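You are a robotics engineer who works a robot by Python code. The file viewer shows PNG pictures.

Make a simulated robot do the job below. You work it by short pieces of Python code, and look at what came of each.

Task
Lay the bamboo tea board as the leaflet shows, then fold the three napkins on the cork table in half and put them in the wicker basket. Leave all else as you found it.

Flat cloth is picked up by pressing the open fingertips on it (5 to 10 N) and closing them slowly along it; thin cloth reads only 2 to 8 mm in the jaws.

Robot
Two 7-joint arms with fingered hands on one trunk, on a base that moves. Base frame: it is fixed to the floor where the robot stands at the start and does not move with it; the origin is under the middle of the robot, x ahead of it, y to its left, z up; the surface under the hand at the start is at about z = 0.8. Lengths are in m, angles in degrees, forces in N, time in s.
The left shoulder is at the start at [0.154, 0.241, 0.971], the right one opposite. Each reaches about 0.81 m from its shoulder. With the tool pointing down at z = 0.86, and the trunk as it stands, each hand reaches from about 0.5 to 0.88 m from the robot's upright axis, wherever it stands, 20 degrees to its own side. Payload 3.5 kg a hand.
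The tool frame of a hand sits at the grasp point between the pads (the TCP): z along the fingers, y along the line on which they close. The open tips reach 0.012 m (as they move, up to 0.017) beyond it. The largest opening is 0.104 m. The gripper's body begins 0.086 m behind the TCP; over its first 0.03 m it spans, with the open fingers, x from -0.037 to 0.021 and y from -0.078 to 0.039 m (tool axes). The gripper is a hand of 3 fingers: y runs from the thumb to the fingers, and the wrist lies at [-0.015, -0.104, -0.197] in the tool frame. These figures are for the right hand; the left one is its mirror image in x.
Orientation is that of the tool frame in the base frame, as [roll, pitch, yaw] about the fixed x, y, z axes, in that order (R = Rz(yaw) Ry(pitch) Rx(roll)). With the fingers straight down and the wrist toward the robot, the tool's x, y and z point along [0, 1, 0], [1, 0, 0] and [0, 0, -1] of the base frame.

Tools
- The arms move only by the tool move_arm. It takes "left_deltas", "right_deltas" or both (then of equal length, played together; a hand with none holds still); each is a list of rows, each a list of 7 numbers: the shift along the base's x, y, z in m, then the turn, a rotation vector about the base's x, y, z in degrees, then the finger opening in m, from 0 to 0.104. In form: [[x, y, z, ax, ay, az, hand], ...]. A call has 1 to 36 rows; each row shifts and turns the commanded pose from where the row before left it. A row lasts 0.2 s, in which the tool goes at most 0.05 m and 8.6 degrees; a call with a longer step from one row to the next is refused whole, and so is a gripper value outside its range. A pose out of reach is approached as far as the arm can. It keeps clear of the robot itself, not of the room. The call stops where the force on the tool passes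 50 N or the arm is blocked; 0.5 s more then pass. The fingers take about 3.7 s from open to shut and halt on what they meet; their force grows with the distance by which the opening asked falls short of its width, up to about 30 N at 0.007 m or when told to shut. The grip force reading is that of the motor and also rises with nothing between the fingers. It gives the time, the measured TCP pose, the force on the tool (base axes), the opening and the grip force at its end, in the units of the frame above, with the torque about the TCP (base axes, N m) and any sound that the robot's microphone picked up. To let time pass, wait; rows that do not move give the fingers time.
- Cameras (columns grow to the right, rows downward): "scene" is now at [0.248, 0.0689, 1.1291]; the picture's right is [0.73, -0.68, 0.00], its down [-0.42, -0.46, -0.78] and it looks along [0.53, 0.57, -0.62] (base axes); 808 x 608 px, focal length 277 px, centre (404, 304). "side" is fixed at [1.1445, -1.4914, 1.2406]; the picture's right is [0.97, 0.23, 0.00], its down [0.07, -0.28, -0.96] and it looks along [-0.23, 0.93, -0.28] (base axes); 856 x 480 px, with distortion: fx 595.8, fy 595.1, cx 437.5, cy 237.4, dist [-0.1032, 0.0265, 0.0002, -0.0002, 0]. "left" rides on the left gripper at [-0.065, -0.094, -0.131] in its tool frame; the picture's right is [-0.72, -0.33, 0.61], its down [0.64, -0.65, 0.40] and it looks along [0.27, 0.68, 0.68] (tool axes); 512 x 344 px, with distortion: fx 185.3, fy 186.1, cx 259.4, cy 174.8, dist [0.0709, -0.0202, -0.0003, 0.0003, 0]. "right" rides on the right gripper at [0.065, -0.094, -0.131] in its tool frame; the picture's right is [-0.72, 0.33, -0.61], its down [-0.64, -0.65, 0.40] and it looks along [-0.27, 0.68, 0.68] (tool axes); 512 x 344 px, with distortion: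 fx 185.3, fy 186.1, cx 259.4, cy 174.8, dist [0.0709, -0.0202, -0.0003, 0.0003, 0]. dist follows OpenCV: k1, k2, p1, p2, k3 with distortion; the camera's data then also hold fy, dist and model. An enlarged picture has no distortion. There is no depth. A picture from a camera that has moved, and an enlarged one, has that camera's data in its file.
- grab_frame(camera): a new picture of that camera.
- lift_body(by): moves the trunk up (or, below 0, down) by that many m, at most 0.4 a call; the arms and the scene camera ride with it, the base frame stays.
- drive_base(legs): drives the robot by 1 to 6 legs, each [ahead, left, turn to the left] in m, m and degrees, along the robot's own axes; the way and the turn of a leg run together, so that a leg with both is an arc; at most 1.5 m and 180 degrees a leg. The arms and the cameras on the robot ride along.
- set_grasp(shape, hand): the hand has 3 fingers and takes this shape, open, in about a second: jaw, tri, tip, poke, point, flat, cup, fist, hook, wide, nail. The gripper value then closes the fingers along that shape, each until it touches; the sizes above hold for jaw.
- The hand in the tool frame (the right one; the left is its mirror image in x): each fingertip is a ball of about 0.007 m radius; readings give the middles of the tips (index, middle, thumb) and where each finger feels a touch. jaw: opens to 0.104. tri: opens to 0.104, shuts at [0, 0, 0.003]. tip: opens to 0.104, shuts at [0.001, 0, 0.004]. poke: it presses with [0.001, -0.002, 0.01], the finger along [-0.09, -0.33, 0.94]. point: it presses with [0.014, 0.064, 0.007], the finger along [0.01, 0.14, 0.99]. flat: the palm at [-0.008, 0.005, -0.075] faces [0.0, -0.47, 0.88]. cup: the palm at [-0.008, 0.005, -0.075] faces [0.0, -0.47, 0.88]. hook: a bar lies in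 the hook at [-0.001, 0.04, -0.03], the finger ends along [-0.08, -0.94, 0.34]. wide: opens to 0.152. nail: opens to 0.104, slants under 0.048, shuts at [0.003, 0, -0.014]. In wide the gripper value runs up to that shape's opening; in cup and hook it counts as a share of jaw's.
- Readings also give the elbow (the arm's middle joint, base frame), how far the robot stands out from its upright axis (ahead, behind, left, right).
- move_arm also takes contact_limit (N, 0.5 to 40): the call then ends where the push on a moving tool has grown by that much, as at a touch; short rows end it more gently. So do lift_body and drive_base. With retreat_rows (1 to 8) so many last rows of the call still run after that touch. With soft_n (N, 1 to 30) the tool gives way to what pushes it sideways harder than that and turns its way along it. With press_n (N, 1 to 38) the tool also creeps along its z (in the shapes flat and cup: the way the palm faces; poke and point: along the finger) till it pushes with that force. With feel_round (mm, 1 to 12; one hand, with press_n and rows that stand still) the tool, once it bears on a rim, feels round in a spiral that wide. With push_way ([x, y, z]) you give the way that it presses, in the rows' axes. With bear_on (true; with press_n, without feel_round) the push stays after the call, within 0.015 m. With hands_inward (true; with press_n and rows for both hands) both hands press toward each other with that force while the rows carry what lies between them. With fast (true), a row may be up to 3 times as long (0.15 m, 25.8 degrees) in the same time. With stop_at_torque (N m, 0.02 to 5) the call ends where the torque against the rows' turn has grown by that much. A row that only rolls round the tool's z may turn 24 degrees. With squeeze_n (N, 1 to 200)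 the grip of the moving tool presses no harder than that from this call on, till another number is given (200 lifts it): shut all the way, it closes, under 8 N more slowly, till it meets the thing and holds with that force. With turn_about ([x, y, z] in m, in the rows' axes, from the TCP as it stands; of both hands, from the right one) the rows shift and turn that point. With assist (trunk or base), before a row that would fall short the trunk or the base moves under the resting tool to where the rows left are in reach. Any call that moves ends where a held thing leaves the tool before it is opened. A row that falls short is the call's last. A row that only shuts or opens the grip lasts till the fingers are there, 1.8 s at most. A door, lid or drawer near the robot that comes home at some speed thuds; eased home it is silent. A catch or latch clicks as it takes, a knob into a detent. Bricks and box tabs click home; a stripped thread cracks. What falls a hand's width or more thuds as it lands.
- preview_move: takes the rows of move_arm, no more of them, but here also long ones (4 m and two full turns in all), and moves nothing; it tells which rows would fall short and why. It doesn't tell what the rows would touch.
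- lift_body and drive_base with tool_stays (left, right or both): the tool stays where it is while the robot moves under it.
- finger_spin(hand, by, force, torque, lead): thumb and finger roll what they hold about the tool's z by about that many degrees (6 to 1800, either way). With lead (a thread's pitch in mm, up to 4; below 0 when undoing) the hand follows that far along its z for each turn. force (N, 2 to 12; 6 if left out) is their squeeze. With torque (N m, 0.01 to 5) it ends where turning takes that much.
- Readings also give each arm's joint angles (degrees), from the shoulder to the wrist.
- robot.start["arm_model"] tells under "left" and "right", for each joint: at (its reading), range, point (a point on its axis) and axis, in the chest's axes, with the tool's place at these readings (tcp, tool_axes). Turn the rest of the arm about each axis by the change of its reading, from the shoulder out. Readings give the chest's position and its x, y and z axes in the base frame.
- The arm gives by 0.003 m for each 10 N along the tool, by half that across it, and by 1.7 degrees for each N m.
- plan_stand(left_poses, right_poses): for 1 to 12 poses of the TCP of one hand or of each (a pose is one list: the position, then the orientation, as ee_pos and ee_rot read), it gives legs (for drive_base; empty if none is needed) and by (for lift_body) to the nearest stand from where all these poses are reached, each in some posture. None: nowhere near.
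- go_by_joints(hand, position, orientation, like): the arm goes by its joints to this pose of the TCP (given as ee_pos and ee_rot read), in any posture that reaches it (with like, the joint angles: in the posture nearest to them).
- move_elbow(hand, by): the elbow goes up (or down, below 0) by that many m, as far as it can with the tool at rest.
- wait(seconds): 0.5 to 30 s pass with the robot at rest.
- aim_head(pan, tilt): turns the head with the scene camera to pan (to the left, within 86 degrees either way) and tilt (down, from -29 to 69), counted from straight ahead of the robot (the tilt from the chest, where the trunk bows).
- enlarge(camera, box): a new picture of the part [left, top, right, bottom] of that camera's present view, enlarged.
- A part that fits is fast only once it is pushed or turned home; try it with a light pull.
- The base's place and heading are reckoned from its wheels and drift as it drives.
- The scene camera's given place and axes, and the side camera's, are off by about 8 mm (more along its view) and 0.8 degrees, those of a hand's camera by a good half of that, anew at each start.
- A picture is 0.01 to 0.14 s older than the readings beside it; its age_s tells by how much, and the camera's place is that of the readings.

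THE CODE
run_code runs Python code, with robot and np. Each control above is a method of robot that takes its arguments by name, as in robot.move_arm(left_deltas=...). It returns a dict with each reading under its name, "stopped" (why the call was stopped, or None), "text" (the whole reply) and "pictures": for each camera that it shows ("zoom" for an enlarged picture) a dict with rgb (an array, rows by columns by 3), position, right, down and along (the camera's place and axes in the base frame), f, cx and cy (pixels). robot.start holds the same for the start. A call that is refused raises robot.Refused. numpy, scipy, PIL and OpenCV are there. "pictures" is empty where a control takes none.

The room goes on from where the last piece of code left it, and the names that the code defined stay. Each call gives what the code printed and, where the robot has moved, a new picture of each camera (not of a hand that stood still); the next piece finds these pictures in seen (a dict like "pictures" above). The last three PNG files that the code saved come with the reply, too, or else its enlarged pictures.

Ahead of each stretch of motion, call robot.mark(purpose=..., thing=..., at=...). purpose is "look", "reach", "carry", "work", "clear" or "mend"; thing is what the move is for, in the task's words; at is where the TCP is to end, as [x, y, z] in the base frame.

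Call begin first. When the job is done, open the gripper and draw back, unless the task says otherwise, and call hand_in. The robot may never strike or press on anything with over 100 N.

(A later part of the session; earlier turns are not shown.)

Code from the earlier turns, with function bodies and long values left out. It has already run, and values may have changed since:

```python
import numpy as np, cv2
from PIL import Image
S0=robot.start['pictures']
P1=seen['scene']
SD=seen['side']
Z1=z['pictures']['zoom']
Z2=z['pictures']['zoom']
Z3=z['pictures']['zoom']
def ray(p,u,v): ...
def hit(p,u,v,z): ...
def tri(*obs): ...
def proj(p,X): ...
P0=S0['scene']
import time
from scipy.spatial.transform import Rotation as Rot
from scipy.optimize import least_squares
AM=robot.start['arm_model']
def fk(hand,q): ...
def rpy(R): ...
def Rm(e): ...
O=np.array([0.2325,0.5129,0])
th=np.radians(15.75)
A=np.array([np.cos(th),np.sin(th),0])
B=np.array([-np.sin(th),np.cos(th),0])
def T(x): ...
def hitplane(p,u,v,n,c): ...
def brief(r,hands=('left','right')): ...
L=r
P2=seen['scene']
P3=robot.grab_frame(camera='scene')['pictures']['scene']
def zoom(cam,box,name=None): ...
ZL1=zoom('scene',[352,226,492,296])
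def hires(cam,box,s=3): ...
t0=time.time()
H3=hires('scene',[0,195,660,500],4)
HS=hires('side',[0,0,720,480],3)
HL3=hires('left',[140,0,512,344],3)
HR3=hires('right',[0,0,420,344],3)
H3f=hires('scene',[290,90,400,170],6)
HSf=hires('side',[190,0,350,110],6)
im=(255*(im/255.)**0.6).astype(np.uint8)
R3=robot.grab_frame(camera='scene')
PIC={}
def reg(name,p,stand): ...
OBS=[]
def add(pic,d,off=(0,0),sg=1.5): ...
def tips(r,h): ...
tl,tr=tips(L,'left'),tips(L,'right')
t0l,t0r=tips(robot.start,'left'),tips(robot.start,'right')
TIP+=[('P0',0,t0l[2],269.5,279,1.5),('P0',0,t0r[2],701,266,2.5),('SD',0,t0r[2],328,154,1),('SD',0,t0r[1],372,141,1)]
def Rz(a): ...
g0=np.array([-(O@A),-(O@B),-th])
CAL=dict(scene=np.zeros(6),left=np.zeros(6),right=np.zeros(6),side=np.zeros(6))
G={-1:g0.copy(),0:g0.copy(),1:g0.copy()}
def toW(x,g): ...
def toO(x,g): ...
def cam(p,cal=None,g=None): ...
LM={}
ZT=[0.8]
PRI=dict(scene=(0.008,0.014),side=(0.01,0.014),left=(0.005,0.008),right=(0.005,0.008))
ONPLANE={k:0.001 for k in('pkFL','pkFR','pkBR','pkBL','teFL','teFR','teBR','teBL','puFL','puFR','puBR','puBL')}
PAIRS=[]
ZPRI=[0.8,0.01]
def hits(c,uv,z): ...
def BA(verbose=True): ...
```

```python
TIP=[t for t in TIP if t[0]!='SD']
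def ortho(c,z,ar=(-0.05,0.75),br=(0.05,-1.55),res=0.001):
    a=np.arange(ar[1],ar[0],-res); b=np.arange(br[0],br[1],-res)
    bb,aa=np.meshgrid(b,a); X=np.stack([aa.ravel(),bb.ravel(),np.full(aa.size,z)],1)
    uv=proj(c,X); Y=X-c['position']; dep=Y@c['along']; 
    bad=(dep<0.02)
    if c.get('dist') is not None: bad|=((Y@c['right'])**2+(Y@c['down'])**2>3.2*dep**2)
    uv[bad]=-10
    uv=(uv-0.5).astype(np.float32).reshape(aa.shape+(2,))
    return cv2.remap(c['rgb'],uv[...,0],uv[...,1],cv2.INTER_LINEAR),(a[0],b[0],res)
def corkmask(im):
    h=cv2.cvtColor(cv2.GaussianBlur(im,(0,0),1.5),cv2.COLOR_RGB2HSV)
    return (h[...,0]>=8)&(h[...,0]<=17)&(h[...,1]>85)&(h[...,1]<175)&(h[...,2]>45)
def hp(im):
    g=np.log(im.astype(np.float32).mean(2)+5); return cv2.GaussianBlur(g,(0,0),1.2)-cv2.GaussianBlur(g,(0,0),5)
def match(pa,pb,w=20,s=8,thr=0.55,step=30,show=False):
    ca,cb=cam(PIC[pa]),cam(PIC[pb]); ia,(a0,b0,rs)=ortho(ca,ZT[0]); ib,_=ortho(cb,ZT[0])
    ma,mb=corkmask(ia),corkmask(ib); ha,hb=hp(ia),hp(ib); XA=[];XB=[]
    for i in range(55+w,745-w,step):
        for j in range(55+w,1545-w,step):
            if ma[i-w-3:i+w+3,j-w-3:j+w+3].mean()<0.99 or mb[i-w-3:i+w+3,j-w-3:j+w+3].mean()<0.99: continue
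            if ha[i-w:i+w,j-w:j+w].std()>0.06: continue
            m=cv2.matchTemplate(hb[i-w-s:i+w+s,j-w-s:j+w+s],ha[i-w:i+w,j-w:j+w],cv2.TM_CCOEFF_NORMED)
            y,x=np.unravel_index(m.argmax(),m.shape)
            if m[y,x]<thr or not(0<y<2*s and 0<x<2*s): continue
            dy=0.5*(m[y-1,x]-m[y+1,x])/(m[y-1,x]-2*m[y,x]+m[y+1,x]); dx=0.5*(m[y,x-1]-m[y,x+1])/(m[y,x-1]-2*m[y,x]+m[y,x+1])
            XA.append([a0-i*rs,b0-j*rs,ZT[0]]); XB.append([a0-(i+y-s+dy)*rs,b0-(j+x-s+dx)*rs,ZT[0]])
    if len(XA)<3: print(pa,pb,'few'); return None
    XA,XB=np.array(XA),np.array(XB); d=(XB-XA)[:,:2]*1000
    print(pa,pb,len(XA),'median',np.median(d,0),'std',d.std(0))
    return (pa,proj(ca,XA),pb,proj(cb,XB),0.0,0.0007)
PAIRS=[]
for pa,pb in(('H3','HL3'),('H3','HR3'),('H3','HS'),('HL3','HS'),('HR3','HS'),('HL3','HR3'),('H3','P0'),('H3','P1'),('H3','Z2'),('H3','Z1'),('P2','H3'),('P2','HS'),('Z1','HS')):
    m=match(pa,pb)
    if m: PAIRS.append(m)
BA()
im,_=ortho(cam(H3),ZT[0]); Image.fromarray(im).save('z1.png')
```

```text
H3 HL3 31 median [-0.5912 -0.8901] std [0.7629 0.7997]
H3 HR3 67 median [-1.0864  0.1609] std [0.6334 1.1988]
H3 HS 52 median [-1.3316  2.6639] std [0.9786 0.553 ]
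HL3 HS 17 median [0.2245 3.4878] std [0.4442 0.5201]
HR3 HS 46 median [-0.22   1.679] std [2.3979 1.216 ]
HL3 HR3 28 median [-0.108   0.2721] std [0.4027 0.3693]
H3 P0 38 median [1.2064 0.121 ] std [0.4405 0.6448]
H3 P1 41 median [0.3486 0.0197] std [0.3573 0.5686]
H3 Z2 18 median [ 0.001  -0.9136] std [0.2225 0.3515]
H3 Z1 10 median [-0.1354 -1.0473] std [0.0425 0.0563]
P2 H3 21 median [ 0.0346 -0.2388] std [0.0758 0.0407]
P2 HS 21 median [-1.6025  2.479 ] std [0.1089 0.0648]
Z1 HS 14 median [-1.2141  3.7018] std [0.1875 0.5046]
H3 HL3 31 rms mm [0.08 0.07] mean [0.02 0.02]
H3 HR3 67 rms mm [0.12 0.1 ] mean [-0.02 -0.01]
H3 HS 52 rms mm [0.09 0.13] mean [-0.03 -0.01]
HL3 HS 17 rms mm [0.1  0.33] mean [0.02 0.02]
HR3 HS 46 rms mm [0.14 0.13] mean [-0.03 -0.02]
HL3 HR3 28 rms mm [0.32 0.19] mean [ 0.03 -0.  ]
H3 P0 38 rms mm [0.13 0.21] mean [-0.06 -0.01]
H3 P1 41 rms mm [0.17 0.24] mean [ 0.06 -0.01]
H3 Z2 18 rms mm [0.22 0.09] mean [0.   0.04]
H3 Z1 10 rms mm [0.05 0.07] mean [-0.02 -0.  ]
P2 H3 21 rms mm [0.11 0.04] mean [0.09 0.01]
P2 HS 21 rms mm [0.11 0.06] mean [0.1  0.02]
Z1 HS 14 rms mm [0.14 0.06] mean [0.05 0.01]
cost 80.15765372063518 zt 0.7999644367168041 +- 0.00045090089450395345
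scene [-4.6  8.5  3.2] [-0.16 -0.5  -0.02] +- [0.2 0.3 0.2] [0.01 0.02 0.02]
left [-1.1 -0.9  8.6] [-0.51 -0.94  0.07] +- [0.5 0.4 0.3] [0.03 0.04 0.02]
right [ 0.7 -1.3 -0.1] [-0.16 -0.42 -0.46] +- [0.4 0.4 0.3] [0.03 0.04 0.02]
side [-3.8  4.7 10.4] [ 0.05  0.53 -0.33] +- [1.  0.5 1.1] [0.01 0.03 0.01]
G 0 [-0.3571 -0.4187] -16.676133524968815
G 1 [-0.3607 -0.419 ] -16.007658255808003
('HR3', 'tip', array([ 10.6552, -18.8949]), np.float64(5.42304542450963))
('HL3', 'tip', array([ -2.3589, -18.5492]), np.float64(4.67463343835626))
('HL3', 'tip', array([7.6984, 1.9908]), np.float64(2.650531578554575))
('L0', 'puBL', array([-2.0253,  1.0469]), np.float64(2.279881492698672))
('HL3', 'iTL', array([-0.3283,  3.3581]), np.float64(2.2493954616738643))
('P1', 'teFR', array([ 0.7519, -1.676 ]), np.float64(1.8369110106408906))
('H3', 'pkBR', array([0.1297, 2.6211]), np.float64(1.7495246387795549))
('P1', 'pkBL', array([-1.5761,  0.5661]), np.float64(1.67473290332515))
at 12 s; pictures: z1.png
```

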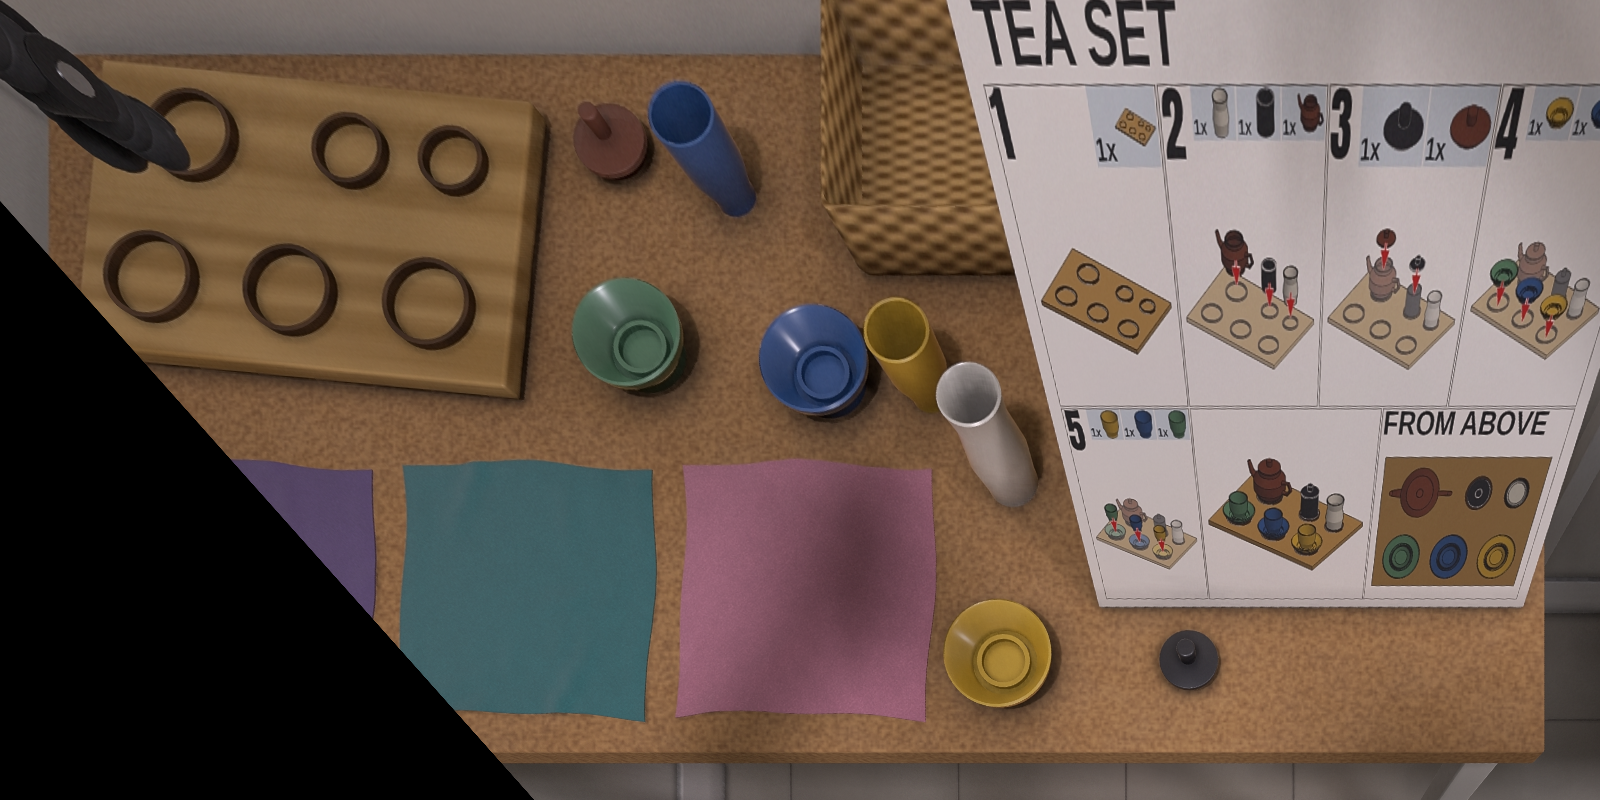

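```python
reg('Z3',Z3,-1)
cen=dict(
 gS=[('H3',702,378),('HS',847,261)], bS=[('H3',938,388),('HS',828,316),('HL3',404,497),('HR3',241,315)], yS=[('H3',1082,712),('HS',436,393),('HL3',700,561)],
 bC=[('H3',888,214),('HS',1038,247),('HR3',320,162)], yC=[('H3',1062,360),('HS',819,315),('HL3',455,431),('HR3',338,376)], gC=[('HS',1397,553),('HR3',772,493),('Z1',71,245)],
 vase=[('H3',1135,407),('HL3',544,405),('HR3',343,472),('Z1',107,463)], caddy=[('HS',897,372),('HL3',552,293),('Z1',55,377)], pot=[('HS',1108,506),('HR3',744,551),('Z1',198,241)],
 rknob=[('H3',783,214),('HR3',255,91)], 
 r1=[('HS',997,165),('P0',457.3,225)], r2=[('H3',480,253),('HS',1001,195)], r3=[('H3',596,254),('HS',1006,216)], f1=[('H3',111,360),('HS',875,158)], f2=[('H3',285,362),('HS',870,183)], f3=[('H3',458,364),('HS',867,212)])
OB={}
for k,ob in cen.items():
    X,e=tri(*[(cam(PIC[n]),u+(450 if n=='HS' else 0),v+(400 if n=='HS' else 0)) for n,u,v in ob]); OB[k]=X; print(k,X,e)
def circ(a,b,z,r,n=72,t=None):
    t=np.linspace(0,2*np.pi,n,endpoint=False) if t is None else t
    return np.stack([a+r*np.cos(t),b+r*np.sin(t),np.full(len(t),z)],1)
from scipy.ndimage import map_coordinates, gaussian_filter
def fitcirc(x0,cams,w=(0.003,0.0015,0.001),fix={},half=None,ret=False):
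    x=np.array(x0,float); t=np.linspace(0,2*np.pi,120,endpoint=False)
    for wi in w:
        data=[]
        for c in cams:
            uv=proj(c,circ(*x,t=t)); tg=np.roll(uv,-1,0)-np.roll(uv,1,0); nr=np.stack([tg[:,1],-tg[:,0]],1); nr/=np.linalg.norm(nr,axis=1)[:,None]
            sc=c['f']/((x[:3]-c['position'])@c['along']); k=max(wi*sc,1.5); s=np.arange(-k-1,k+1.01,0.25)
            pts=uv[:,None]+nr[:,None]*s[None,:,None]-0.5; Hh,Ww=c['rgb'].shape[:2]
            pr=np.stack([map_coordinates(c['rgb'][...,j],[pts[...,1],pts[...,0]],order=1,output=np.float32,mode='nearest') for j in range(3)],2)
            g=np.linalg.norm(gaussian_filter(np.log(pr+10),(0.7,3,0),order=(0,1,0),mode='nearest'),axis=2); g[:,:4]=0; g[:,-4:]=0
            j=g.argmax(1); ok=(j>4)&(j<len(s)-5)&(uv[:,0]>3)&(uv[:,1]>3)&(uv[:,0]<Ww-3)&(uv[:,1]<Hh-3)&(g.max(1)>0.25*np.percentile(g.max(1),70))
            if half:
                dv=x[:2]-c['position'][:2]; dv/=np.linalg.norm(dv); cs=np.cos(t)*dv[0]+np.sin(t)*dv[1]; ok&=(cs>-0.25) if half=='far' else (cs<0.25)
            data.append((c,t[ok],(uv+nr*s[j][:,None])[ok],nr[ok],sc))
        def res(p): return np.concatenate([((proj(c,circ(*p,t=tt))-e)*n).sum(1)/sc*1000 for c,tt,e,n,sc in data]+[[(p[i]-v)*1e5 for i,v in fix.items()]])
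        s=least_squares(res,x,loss='cauchy',f_scale=0.3,x_scale=0.001); x=s.x
    return (x,np.median(np.abs(s.fun))) if ret else x
def overlay(items,name,size=330,cols=5,gam=0.7):
    """items: (cam, centre xyz, half-width m, [curves])"""
    tiles=[]
    for c,X,hw,curves in items:
        uv=proj(c,X)[0]; sc=c['f']/((np.array(X)-c['position'])@c['along']); k=size/2/(hw*sc)
        M=np.array([[k,0,size/2-0.5-k*(uv[0]-0.5)],[0,k,size/2-0.5-k*(uv[1]-0.5)]]); im=cv2.warpAffine(c['rgb'],M,(size,size),flags=cv2.INTER_CUBIC); im=(255*(im/255.)**gam).astype(np.uint8)
        for cv in curves:
            for p in (proj(c,cv)-uv)*k+size/2-0.5:
                if np.all(np.abs(p)<1e4): cv2.circle(im,(int(round(p[0]*16)),int(round(p[1]*16))),14,(255,0,0),-1,cv2.LINE_AA,4)
        tiles.append(im)
    cols=min(cols,len(tiles))
    while len(tiles)%cols: tiles.append(np.zeros_like(tiles[0]))
    Image.fromarray(np.vstack([np.hstack(tiles[i:i+cols]) for i in range(0,len(tiles),cols)])).save(name)
R0_=dict(gS=.0525,bS=.0525,yS=.0525,bC=.029,yC=.029,gC=.029,vase=.027,caddy=.028,pot=.033)
RIM={}; items=[]
for k,r0 in R0_.items():
    cs=[cam(PIC[n]) for n,_,_ in cen[k]]
    x,e=fitcirc([*OB[k],r0],cs,half='far',ret=True); RIM[k]=x; print(k,x,round(e,2))
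    if k in('yS','gC','vase','caddy','pot','gS'): items+=[(c,x[:3]-[0,0,0.02],0.085,[circ(*x,n=40)]) for c in cs[:3]]
overlay(items[:15],'z1.png')
```

```text
gS [ 0.3931 -0.5975  0.8183] [0.0004, 0.0004]
bS [ 0.3663 -0.7793  0.8196] [0.0006, 0.0023, 0.0024, 0.0018]
yS [ 0.0823 -0.9581  0.8198] [0.0014, 0.0017, 0.0019]
bC [ 0.5527 -0.686   0.8521] [0.0019, 0.0012, 0.0011]
yC [ 0.3561 -0.8815  0.8507] [0.0022, 0.0015, 0.0011, 0.0013]
gC [ 0.6391 -1.3281  0.8521] [0.0021, 0.0041, 0.0029]
vase [ 0.268  -0.9621  0.8802] [0.0007, 0.0016, 0.0019, 0.0003]
caddy [ 0.3999 -1.0602  0.8653] [0.0014, 0.0031, 0.0023]
pot [ 0.489  -1.3195  0.8783] [0.001, 0.0016, 0.0017]
rknob [ 0.5898 -0.5769  0.8317] [0.0003, 0.0003]
r1 [ 0.5868 -0.1764  0.8187] [0.0006, 0.0006]
r2 [ 0.5707 -0.3302  0.8191] [0.0001, 0.0001]
r3 [ 0.562  -0.4291  0.8192] [0.0005, 0.0005]
f1 [ 0.4499 -0.1361  0.8193] [0.0006, 0.0006]
f2 [ 0.4353 -0.2731  0.8199] [0.0003, 0.0003]
f3 [ 0.4237 -0.4047  0.8187] [0.0002, 0.0002]
gS [ 0.3916 -0.6014  0.8225  0.0518] 0.2
bS [ 0.3678 -0.7799  0.8212  0.0519] 0.23
yS [ 0.0839 -0.9576  0.8206  0.0519] 0.19
bC [ 0.5537 -0.6856  0.852   0.0266] 0.02
yC [ 0.3558 -0.8802  0.8513  0.0286] 0.28
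gC [ 0.6414 -1.33    0.8521  0.0265] 0.07
vase [ 0.2684 -0.9626  0.88    0.0282] 0.12
caddy [ 0.3994 -1.0623  0.8646  0.026 ] 0.31
pot [ 0.4877 -1.3192  0.8778  0.0314] 0.33
at 12 s; pictures: z1.png
```

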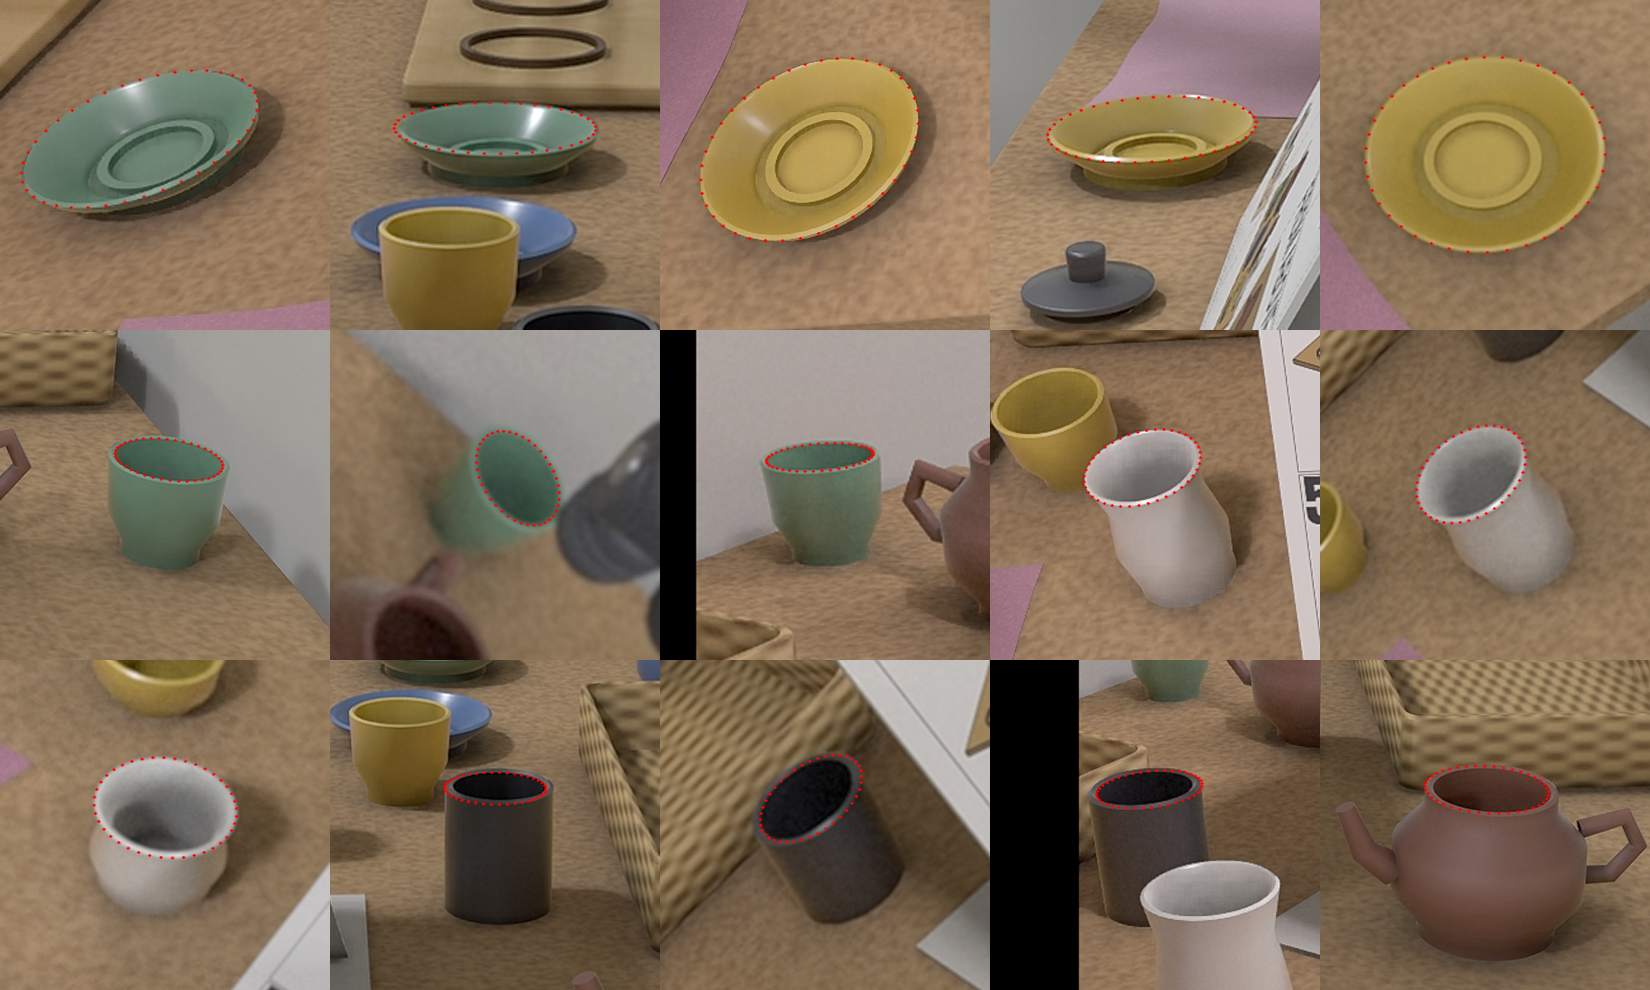

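```python
def zat(camname,X,stand,k=6):
    """6x enlargement round a table-frame point"""
    base=robot.grab_frame(camera=camname)['pictures'][camname]; base['cam']=camname; base['stand']=stand
    u,v=proj(cam(base),X)[0]; H,W=base['rgb'].shape[:2]; w,h=W/k,H/k
    u=np.clip(u,w/2,W-w/2); v=np.clip(v,h/2,H-h/2)
    z=robot.enlarge(camera=camname,box=[int(u-w/2),int(v-h/2),int(u+w/2),int(v+h/2)])['pictures']['zoom']; z['cam']=camname; z['stand']=stand
    return z
def vplane(c,X,hw,z0,z1,res=0.00025,grid=0.01,gam=0.6):
    d=np.array(X[:2])-c['position'][:2]; d/=np.linalg.norm(d); e=np.array([d[1],-d[0],0])
    s=np.arange(-hw,hw,res); zz=np.arange(z1,z0,-res); ss,z_=np.meshgrid(s,zz)
    Pts=np.array([X[0],X[1],0])+ss.reshape(-1,1)*e+z_.reshape(-1,1)*[0,0,1]
    uv=(proj(c,Pts)-0.5).astype(np.float32).reshape(ss.shape+(2,)); im=cv2.remap(c['rgb'],uv[...,0],uv[...,1],cv2.INTER_CUBIC); im=(255*(im/255.)**gam).astype(np.uint8)
    for g in np.arange(-int(hw/grid)*grid,hw,grid):
        for h in np.arange(0.8,z1,grid): cv2.circle(im,(int(round((g+hw)/res)),int(round((z1-h)/res))),2 if abs(g)>1e-6 and h>0.801 else 3,(0,0,255) if abs(g)>1e-6 and h>0.801 else (255,0,0),-1)
    return im
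ZP=zat('side',[0.488,-1.319,0.845],-1,5); ZG=zat('side',[0.641,-1.33,0.83],-1); ZC=zat('side',[0.385,-1.0,0.83],-1); ZY=zat('side',[0.085,-1.05,0.81],-1); ZB=zat('side',[0.52,-0.3,0.82],-1)
ims=[vplane(cam(ZP),[0.489,-1.319],0.1,0.775,0.9),vplane(cam(ZG),[0.6414,-1.33],0.04,0.775,0.9),vplane(cam(ZC),[0.4005,-1.0615],0.04,0.775,0.9)]
ims2=[vplane(cam(ZY),[0.0839,-0.9576],0.06,0.775,0.85),vplane(cam(ZY),LM['knob'],0.04,0.775,0.85),vplane(cam(Z2),[0.2684,-0.9626],0.04,0.775,0.9)[:],]
a=np.hstack(ims); b=np.zeros((500,a.shape[1],3),np.uint8); x=0
for im in ims2: b[:im.shape[0],x:x+im.shape[1]]=im[:500]; x+=im.shape[1]
Image.fromarray(np.vstack([a,b])).save('z1.png')
ZR=zat('scene',[0.57,-0.47,0.82],1); Image.fromarray(ZR['rgb']).save('z2.png'); Image.fromarray(ZB['rgb']).save('z3.png')
print(LM['knob'])
```

```text
[ 0.0856 -1.1396  0.8268]
at 12 s; pictures: z1.png, z2.png, z3.png
```

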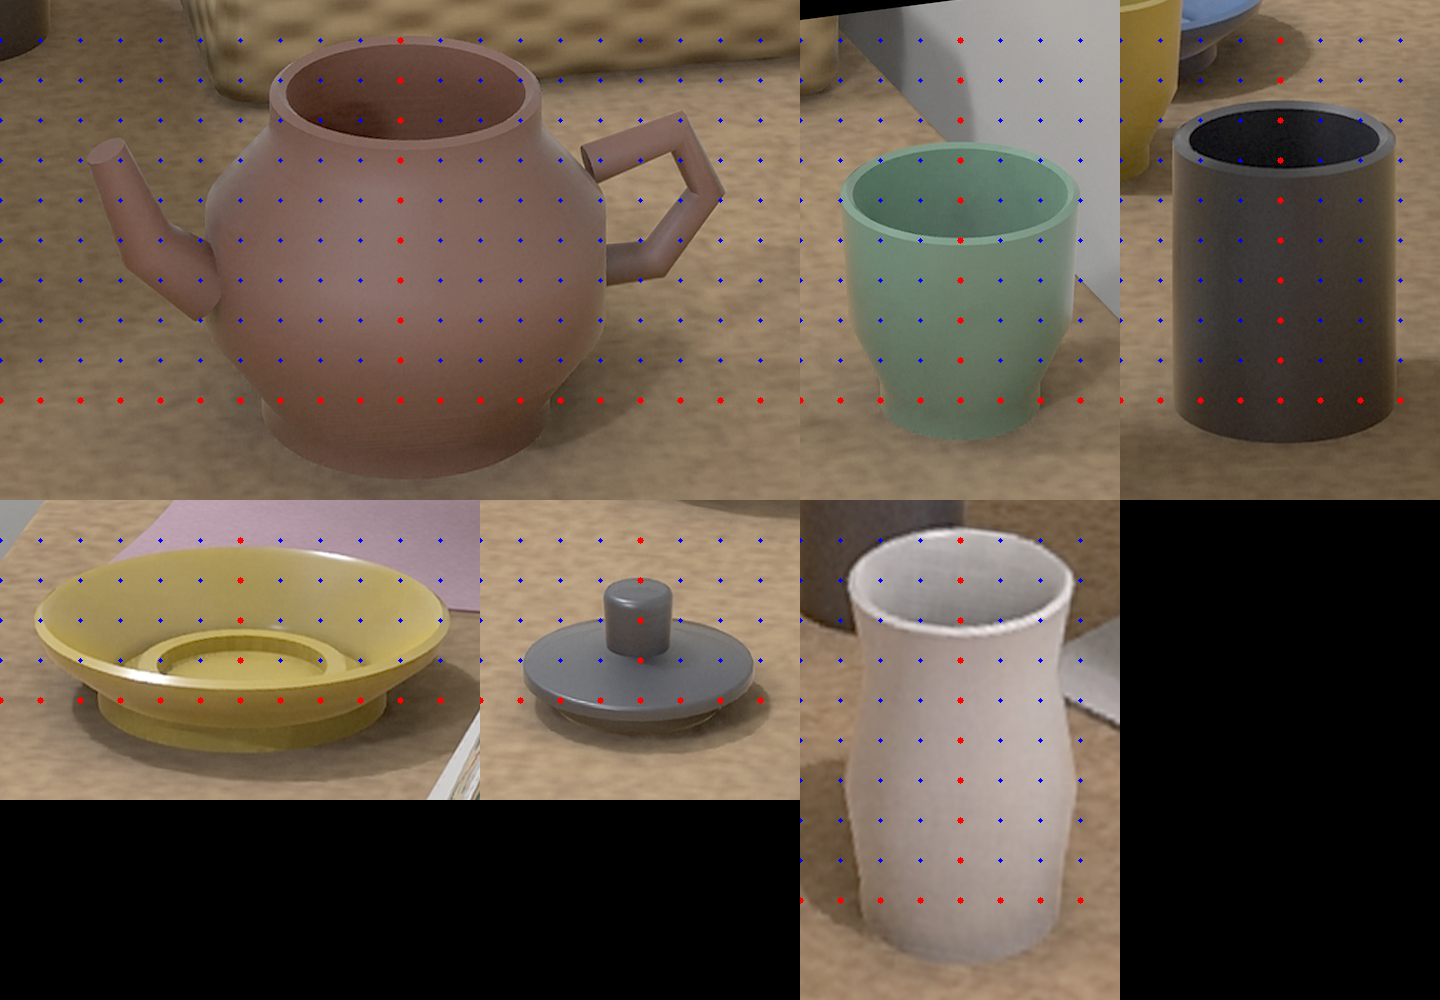

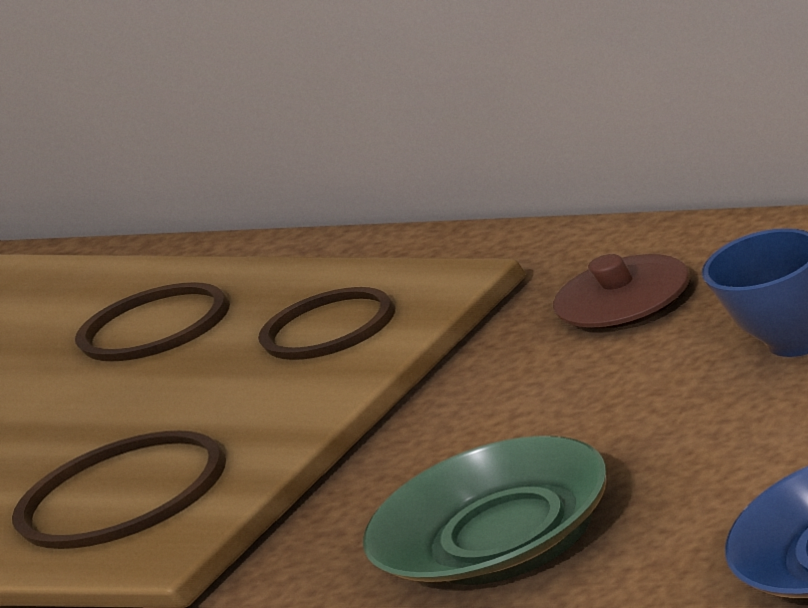

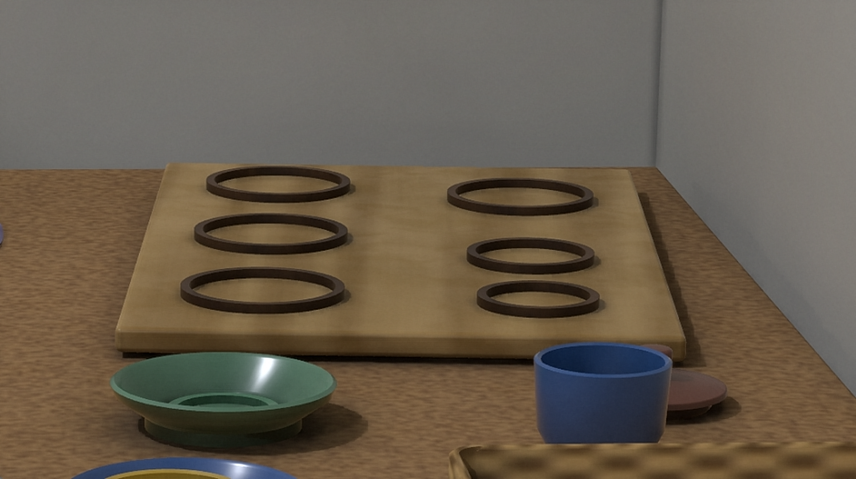

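```python
def baseW(r,g):
    x,y,h=r['robot x, y, heading']; p=toW([x,y,0],g); return np.array([p[0],p[1],h+np.degrees(g[2])])
bw=baseW(L,G[1]); print('base',bw)
cS=cam(HS); c3=cam(H3)
print('handle tip',tri((cS,1263+450,561+400),(cam(Z1),119,273)), 'handle top',tri((cS,1243+450,529+400),(cam(Z1),127,252),(cam(HR3),749,520)))
print('spout at z.863',hit(cS,964+450,523+400,0.863))
print('blue corners',hit(c3,1283+1150,805,0.8),hit(c3,860+1150,128,0.8))
print('legs',hit(c3,658+1150,1133,0),hit(c3,920+1150,1132,0), 'wall',hit(c3,1000+1150,582,0))
print('base front',hit(cam(dict(P3,stand=1)),410,540,0.27), 'crossbar', hit(c3,458,1208,0))
print('stand plate',hit(cS,812+450,803+400,0.803),hit(cS,792+450,459+400,0.803))
print('basket',[hit(cS,u+450,v+400,0.845) for u,v in((962,294),(1218,290),(1346,428),(1024,432))], tri((c3,1018,264),(cS,962+450,294+400)),tri((c3,1085,131),(cS,1218+450,290+400)), tri((cam(HR3),684,394),(cS,1346+450,428+400)), tri((cam(HR3),614,481),(cS,1024+450,432+400)))
for z_ in(0.74,0.77): print(z_,hit(c3,1283+1150,805,z_),hit(c3,860+1150,128,z_))
print('blue FL',tri((c3,860+1150,128),(cam(P2),299,338)), tri((c3,1283+1150,805),(cam(P2),441,449)))
Cp=toW(L['chest position'],G[1]); Cr=Rz(G[1][2])@np.array(L['chest axes']).T
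cur=[]
for x in(0.10,0.15):
    for y in(-0.15,0,0.15):
        cur.append(Cp+np.array([[x,y,z] for z in np.arange(-0.40,0.06,0.02)])@Cr.T)
im=HS['rgb'][:, :700].copy()
for i,cv in enumerate(cur):
    for p in proj(cS,cv): cv2.circle(im,(int(p[0]),int(p[1])),3,[(255,0,0),(0,255,0),(0,0,255),(255,255,0),(0,255,255),(255,0,255)][i],-1)
for z_ in np.arange(0.5,0.9,0.05):
  for p in proj(cS,circ(bw[0],bw[1],z_,0.2,60)): cv2.circle(im,(int(p[0]),int(p[1])),1,(255,255,255),-1)
Image.fromarray(im).resize((525,1080)).save('z1.png')
```

```text
base [-0.4141 -1.2304 -1.6077]
handle tip (array([ 0.5745, -1.315 ,  0.8425]), [0.0005, 0.0005]) handle top (array([ 0.5602, -1.313 ,  0.8598]), [0.0033, 0.0031, 0.0056])
spout at z.863 [ 0.4171 -1.3047  0.863 ]
blue corners [-0.0207 -1.6946  0.8   ] [ 0.6957 -1.6972  0.8   ]
legs [ 0.0219 -1.4551  0.    ] [ 0.0018 -1.7348  0.    ] wall [ 0.7074 -2.1215  0.    ]
base front [-0.1862 -1.2532  0.27  ] crossbar [ 0.0602 -0.0494 -0.    ]
stand plate [ 0.3317 -1.4726  0.803 ] [ 0.3327 -1.0529  0.803 ]
basket [array([ 0.4742, -0.8031,  0.845 ]), array([ 0.6825, -0.7979,  0.845 ]), array([ 0.6823, -1.1213,  0.845 ]), array([ 0.4767, -1.1206,  0.845 ])] (array([ 0.4729, -0.8163,  0.8495]), [0.0008, 0.0008]) (array([ 0.6779, -0.8147,  0.8496]), [0.0002, 0.0002]) (array([ 0.676 , -1.1345,  0.848 ]), [0.0025, 0.0025]) (array([ 0.4712, -1.1369,  0.8487]), [0.0037, 0.0037])
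0.74 [ 0.0054 -1.7429  0.74  ] [ 0.7972 -1.7458  0.74  ]
0.77 [-0.0076 -1.7187  0.77  ] [ 0.7464 -1.7215  0.77  ]
blue FL (array([ 0.7197, -1.7095,  0.7842]), [0.0015, 0.0015]) (array([-0.0251, -1.6928,  0.8015]), [0.0035, 0.0035])
at 12 s; pictures: z1.png
```

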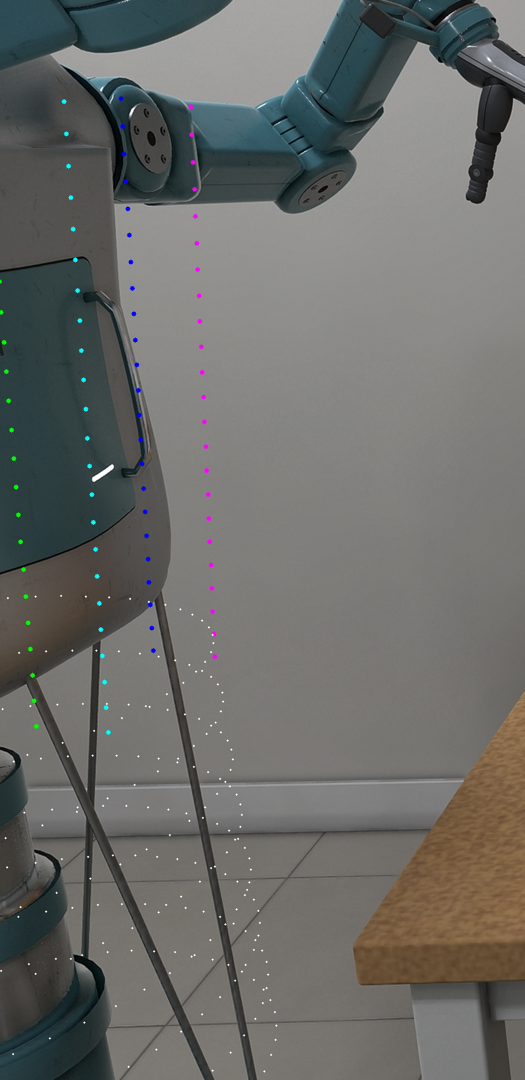

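```python
import pickle
LIM={h:np.array(AM[h]['range']) for h in AM}
def chestW(r,g): 
    R=Rz(g[2])@np.array(r['chest axes']).T; U,_,Vt=np.linalg.svd(R); return toW(r['chest position'],g),U@Vt
def chestAt(a,b,h,z=1.2283,tilt=6.33,x=0.0393):
    R=Rz(np.radians(h)); return np.array([a,b,0])+R@[x,0,z], R@Rot.from_euler('y',tilt,degrees=True).as_matrix()
def toolR(psi,phi=0,pitch=0):
    """psi: heading of the fingers' side (tool y); phi: turn about tool y; pitch: turn about tool x (+ = fingers point ahead)"""
    y=np.array([np.cos(np.radians(psi)),np.sin(np.radians(psi)),0]); z=np.array([0,0,-1.]); R=np.stack([np.cross(y,z),y,z],1)
    return R@Rot.from_euler('y',phi,degrees=True).as_matrix()@Rot.from_euler('x',-pitch,degrees=True).as_matrix()
def fkW(h,q,ch):
    p,R,pts=fk(h,q); return ch[0]+ch[1]@p, ch[1]@R, ch[0]+pts@ch[1].T
def swivel(pts):
    s,e,w=pts[1],pts[3],pts[5]; n=(w-s)/np.linalg.norm(w-s); up=np.array([0,0,1.])-n*n[2]; up/=np.linalg.norm(up); lf=np.cross(up,n)
    return np.degrees(np.arctan2((e-s)@up,(e-s)@lf))  # 0: elbow to the left, 90: up, 180: right
def ik(h,p,R,ch,q0,sw=None,wq=1e-4):
    q0=np.clip(np.array(q0,float),LIM[h][:,0]+0.01,LIM[h][:,1]-0.01)
    def res(q):
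        pp,RR,pts=fkW(h,q,ch); o=[(pp-p)*10,Rot.from_matrix(RR@R.T).as_rotvec()*2,(q-q0)*wq]
        if sw is not None: o.append([((swivel(pts)-sw+180)%360-180)*0.002])
        return np.concatenate(o)
    s=least_squares(res,q0,bounds=LIM[h].T,max_nfev=60); pp,RR,pts=fkW(h,s.x,ch)
    return s.x,np.linalg.norm(pp-p),pts
def dleaf(X):
    X=np.atleast_2d(X); o=np.array([0.14,-1.052,0.805]); u=np.array([0.15,0,0.26]); Lu=np.linalg.norm(u); u/=Lu
    s=np.clip((X-o)@u,0,Lu); b=np.clip(X[:,1],-1.471,-1.052); Q=o+s[:,None]*u; Q[:,1]=b
    return np.linalg.norm(X-Q,axis=1)
def armballs(h,q,ch):
    p,R,pts=fkW(h,q,ch); t=np.linspace(0,1,9)[:,None]; sx=-1 if h=='left' else 1
    X=np.vstack([pts[1]+(pts[3]-pts[1])*t,pts[3]+(pts[5]-pts[3])*t,[pts[5],pts[6]],[p+R@[sx*0.065,-0.094,-0.131]],[p+R@[0,-0.04,-0.11],p+R@[0,0.01,-0.085]]])
    return X,np.r_[np.full(9,0.055),np.full(9,0.047),0.058,0.045,0.028,0.035,0.03]
qL=L['left_joint angles']; ch=chestW(L,G[1]); print('fk check',fkW('left',qL,ch)[0],toW(L['left_ee_pos'],G[1]),'swivel',swivel(fkW('left',qL,ch)[2]))
for st in((-0.235,-1.45,-55),(-0.21,-1.32,-60),(-0.235,-1.60,-55)):
  ch=chestAt(*st)
  for sw in(0,30,60,90):
    q=qL; out=[]
    for p,psi in(([0.2,-1.25,1.25],10),([0.40,-1.3,1.19],45),([0.49,-1.319,1.10],75),([0.49,-1.319,0.835],80)):
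        q,e,pts=ik('left',np.array(p),toolR(psi),ch,q,sw); X,rr=armballs('left',q,ch); out.append((round(e,3),round((dleaf(X)-rr).min(),3)))
    print(st,sw,np.round(q),out,round(swivel(pts)))
r=robot.preview_move(right_deltas=[[0.0,-0.35,-0.25,0,0,0,0.104]]); print(r)
```

```text
fk check [-0.0292 -0.8453  1.1804] [-0.0293 -0.8456  1.1801] swivel -27.496484066214297
(-0.235, -1.45, -55) 0 [ 23.  71. -30.  72.  47. -96. 130.] [(np.float64(0.001), np.float64(0.251)), (np.float64(0.0), np.float64(0.21)), (np.float64(0.0), np.float64(0.156)), (np.float64(0.0), np.float64(-0.007))] 0
(-0.235, -1.45, -55) 30 [  79.   77. -109.   72.   70.  -81.  139.] [(np.float64(0.001), np.float64(0.251)), (np.float64(0.0), np.float64(0.21)), (np.float64(0.0), np.float64(0.204)), (np.float64(0.0), np.float64(0.04))] 29
(-0.235, -1.45, -55) 60 [-66. 117.  11.  72.  95. -61. 142.] [(np.float64(0.002), np.float64(0.251)), (np.float64(0.0), np.float64(0.21)), (np.float64(0.0), np.float64(0.204)), (np.float64(0.0), np.float64(0.066))] 61
(-0.235, -1.45, -55) 90 [-66. 132. -11.  72. 119. -46. 136.] [(np.float64(0.002), np.float64(0.251)), (np.float64(0.0), np.float64(0.21)), (np.float64(0.0), np.float64(0.204)), (np.float64(0.0), np.float64(0.071))] 88
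(-0.21, -1.32, -60) 0 [-66. 127.  11.  76. 103. -63. 152.] [(np.float64(0.002), np.float64(0.253)), (np.float64(0.0), np.float64(0.21)), (np.float64(0.0), np.float64(0.171)), (np.float64(0.005), np.float64(0.08))] 63
(-0.21, -1.32, -60) 30 [-66. 129.   8.  76. 106. -62. 151.] [(np.float64(0.003), np.float64(0.253)), (np.float64(0.0), np.float64(0.21)), (np.float64(0.0), np.float64(0.204)), (np.float64(0.004), np.float64(0.08))] 67
(-0.21, -1.32, -60) 60 [-66. 132.   3.  75. 111. -59. 149.] [(np.float64(0.003), np.float64(0.253)), (np.float64(0.0), np.float64(0.21)), (np.float64(0.0), np.float64(0.204)), (np.float64(0.003), np.float64(0.08))] 72
(-0.21, -1.32, -60) 90 [-66. 137.  -3.  75. 119. -54. 147.] [(np.float64(0.004), np.float64(0.253)), (np.float64(0.0), np.float64(0.21)), (np.float64(0.0), np.float64(0.204)), (np.float64(0.003), np.float64(0.079))] 80
(-0.235, -1.6, -55) 0 [ 112.   93. -147.   71.   67.  -68.  127.] [(np.float64(0.039), np.float64(0.251)), (np.float64(0.0), np.float64(0.21)), (np.float64(0.0), np.float64(0.162)), (np.float64(0.001), np.float64(0.034))] 36
(-0.235, -1.6, -55) 30 [ 111.   93. -147.   70.   68.  -68.  127.] [(np.float64(0.039), np.float64(0.251)), (np.float64(0.0), np.float64(0.21)), (np.float64(0.0), np.float64(0.204)), (np.float64(0.0), np.float64(0.035))] 37
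(-0.235, -1.6, -55) 60 [-41. 100. -15.  70.  85. -55. 131.] [(np.float64(0.04), np.float64(0.251)), (np.float64(0.001), np.float64(0.211)), (np.float64(0.0), np.float64(0.204)), (np.float64(0.0), np.float64(0.055))] 60
(-0.235, -1.6, -55) 90 [-58. 116. -24.  70. 112. -37. 127.] [(np.float64(0.04), np.float64(0.251)), (np.float64(0.001), np.float64(0.211)), (np.float64(0.0), np.float64(0.204)), (np.float64(0.0), np.float64(0.069))] 90
{'stopped': None, 'text': 'every row is in reach\nright fingertips at the last pose, as now bent (base frame): [[0.737, -0.939, 1.028], [0.742, -0.955, 1.027], [0.625, -0.974, 1.029]]', 'every row is in reach': '', 'right fingertips at the last pose, as now bent (base frame)': [[0.737, -0.939, 1.028], [0.742, -0.955, 1.027], [0.625, -0.974, 1.029]], 'pictures': {}}
at 12 s; pictures: scene, side
```

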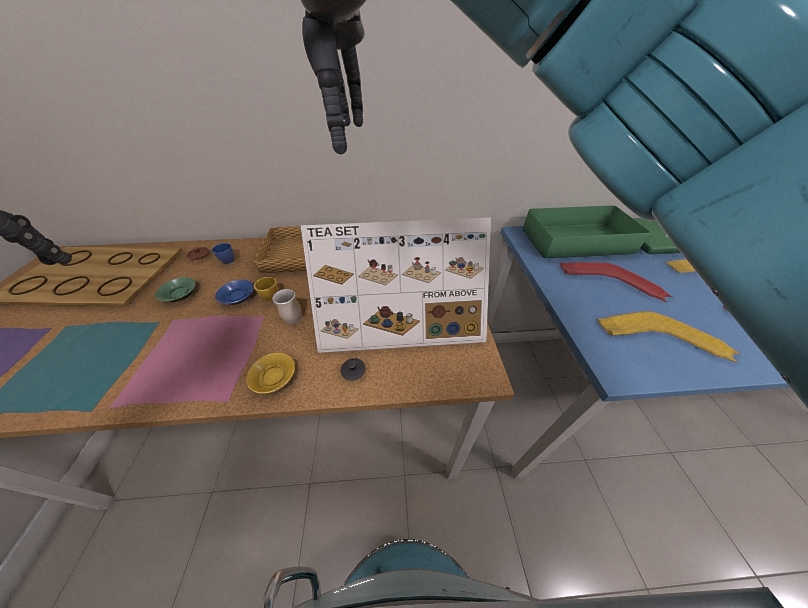

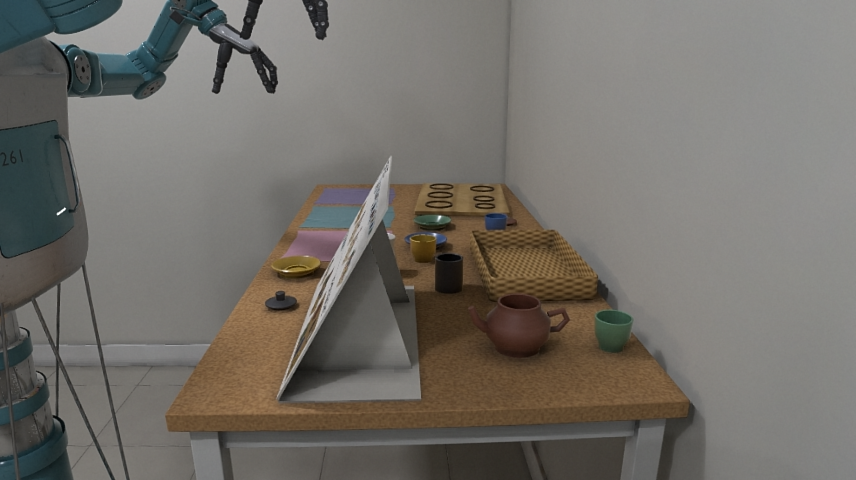

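```python
CUR=dict(r=L,stand=1)
def g_(): return G[CUR['stand']]
def upd(r,show=('left',)):
    CUR['r']=r; g=g_(); s=f"t={r['t']} stopped={r['stopped']} base={np.round(baseW(r,g),3)} chestz={r['chest position'][2]}"
    for h in show:
        p,R=poseW(h); psi=np.degrees(np.arctan2(R[1,1],R[0,1])); F=Rz(g[2])@r[h+'_contact_force']
        s+=f"\n {h}: p={np.round(p,4)} psi={psi:.1f} z={np.round(R[:,2],3)} F={np.round(F,1)} M={r[h+'_torque']} open={r[h+'_opening']} grip={r[h+'_finger_force']}\n   q={r[h+'_joint angles']} elb={np.round(toW(r[h+'_elbow'],g),3)} sw={swivel(fkW(h,r[h+'_joint angles'],chestW(r,g))[2]):.0f} tips={r[h+'_fingertips']}"
    known=('t:','left_','right_','trunk travel','robot x','stands out','chest ','head pan')
    ex=[l for l in r['text'].split('\n') if not l.startswith(known) or 'touch' in l or 'feel' in l]
    if ex: s+='\n  '+' | '.join(ex)
    print(s); return r
def poseW(h):
    r=CUR['r']; g=g_(); return toW(r[h+'_ee_pos'],g), Rz(g[2])@Rm(r[h+'_ee_rot'])
def mark(purpose,thing,p): robot.mark(purpose=purpose,thing=thing,at=[float(v) for v in np.round(toO(p,g_()),3)])
def leg_to(a,b,h,frm=None):
    b0=baseW(CUR['r'],g_()) if frm is None else frm; d=np.array([a-b0[0],b-b0[1],0]); dh=h-b0[2]; t=np.radians(dh)
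    v=Rz(-np.radians(b0[2])-t/2)@d/(np.sinc(t/2/np.pi)); return [round(float(v[0]),4),round(float(v[1]),4),round(float(dh),2)]
def newstand():
    k=max(G)+1; G[k]=g_().copy(); CUR['stand']=k
bw=baseW(L,G[1]); ch=chestW(L,G[1])
pr=np.array([bw[0],bw[1],0])+Rz(np.radians(bw[2]))@[0.37,-0.34,0.98]; Rr=toolR(bw[2]-5,0,15)
q,e,pts=ik('right',pr,Rr,ch,[0,25,-10,100,0,-90,0],sw=-125); print(np.round(q),e,pts[3],pts[5])
mark('clear','right hand out of the way',pr)
r=robot.go_by_joints(hand='right',position=list(toO(pr,g_())),orientation=list(rpy(Rz(-g_()[2])@Rr)),like=list(q)); upd(r,('right',))
mark('reach','teapot',[0.49,-1.319,0.835])
lg=leg_to(-0.26,-1.50,-42); print(lg)
r=robot.drive_base(legs=[lg]); newstand(); upd(r,('left','right'))
```

```text
[ -8.  29.  25. 144.  35. -83.  14.] 0.019628226443642764 [-0.4054 -1.631   0.9708] [-0.1854 -1.6037  1.1416]
Traceback (most recent call last):
  File "code17", line 24, in <module>
    r=robot.go_by_joints(hand='right',position=list(toO(pr,g_())),orientation=list(rpy(Rz(-g_()[2])@Rr)),like=list(q)); upd(r,('right',))
Refused: it found no way there; nothing moved
at 12 s; pictures: scene, side
```

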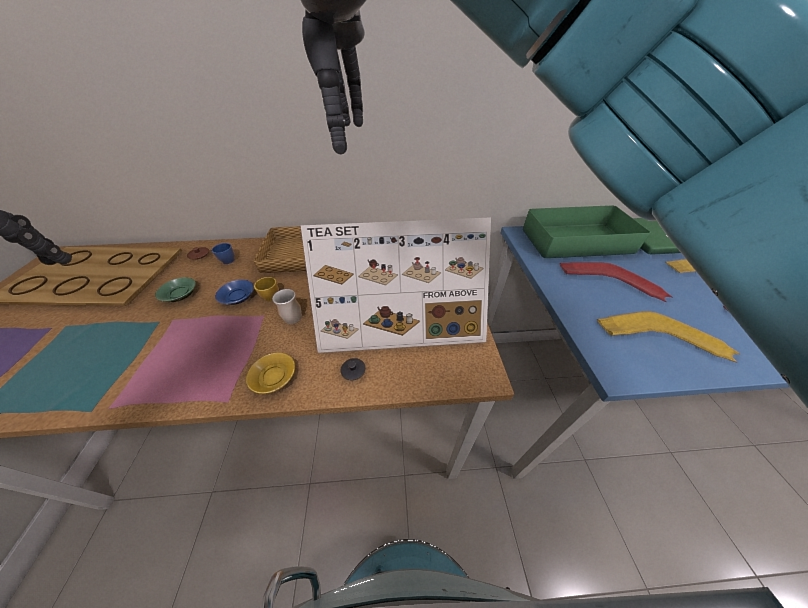

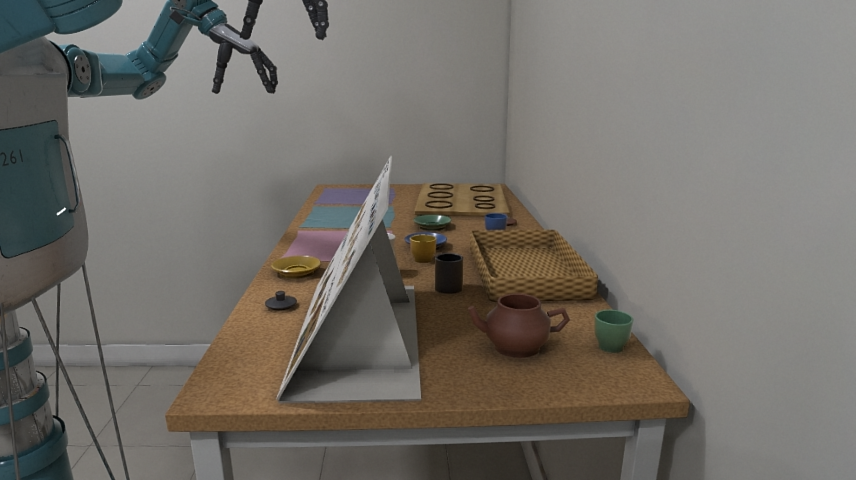

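```python
pr=np.array([bw[0],bw[1],0])+Rz(np.radians(bw[2]))@[0.46,-0.35,0.98]; Rr=toolR(bw[2]-10,0,0)
q,e,pts=ik('right',pr,Rr,ch,[0,25,-10,100,0,-90,0],sw=-140); print(np.round(q),e,pts[3],pts[5])
mark('clear','right hand out of the way',pr)
r=robot.go_by_joints(hand='right',position=list(toO(pr,g_())),orientation=list(rpy(Rz(-g_()[2])@Rr)),like=list(q)); upd(r,('right',))
mark('reach','teapot',[0.49,-1.319,0.835])
lg=leg_to(-0.26,-1.50,-42); print(lg)
r=robot.drive_base(legs=[lg]); newstand(); upd(r,('left','right'))
```

```text
[ 22.  49.  -6. 125.  37. -93.  38.] 1.4274722320603341e-06 [-0.286  -1.703   1.0431] [-0.0694 -1.5871  1.1772]
t=14.9 stopped=None base=[-0.414 -1.231 -1.608] chestz=1.2288
 right: p=[ 0.0359 -1.5927  0.9799] psi=-11.8 z=[ 0.003 -0.002 -1.   ] F=[0.2 0.5 0. ] M=[-0.06, 0.03, -0.02] open=0.1036 grip=0.0
   q=[22.3, 49.4, -6.5, 125.7, 36.3, -93.3, 38.1] elb=[-0.286 -1.702  1.043] sw=-140 tips=[[0.0058, 0.0567, 0.0033], [-0.0111, 0.0587, 0.0045], [-0.0001, -0.0597, 0.002]]
[0.2484, -0.197, -40.39]
t=17.5 stopped=None base=[ -0.261  -1.501 -42.008] chestz=1.2288
 left: p=[ 0.2814 -1.4495  1.1811] psi=-41.9 z=[-0.001  0.004 -1.   ] F=[-0.3  0.1  0. ] M=[0.0, -0.04, 0.01] open=0.1036 grip=0.0
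   q=[8.9, 84.5, 36.1, 126.9, 87.4, -94.2, 33.5] elb=[ 0.162 -1.147  1.216] sw=-27 tips=[[-0.0066, 0.0583, 0.0035], [0.0117, 0.0588, 0.0044], [-0.0001, -0.06, 0.0019]]
 right: p=[-0.151  -2.0628  0.9794] psi=-52.1 z=[-0.    -0.002 -1.   ] F=[0.  0.5 0.5] M=[-0.06, 0.03, -0.03] open=0.1036 grip=0.0
   q=[22.5, 49.3, -6.7, 125.6, 36.3, -93.5, 38.1] elb=[-0.468 -1.938  1.043] sw=-140 tips=[[0.0058, 0.0567, 0.0033], [-0.0111, 0.0587, 0.0045], [-0.0001, -0.0597, 0.002]]
at 17 s; pictures: scene, right, left, side
```

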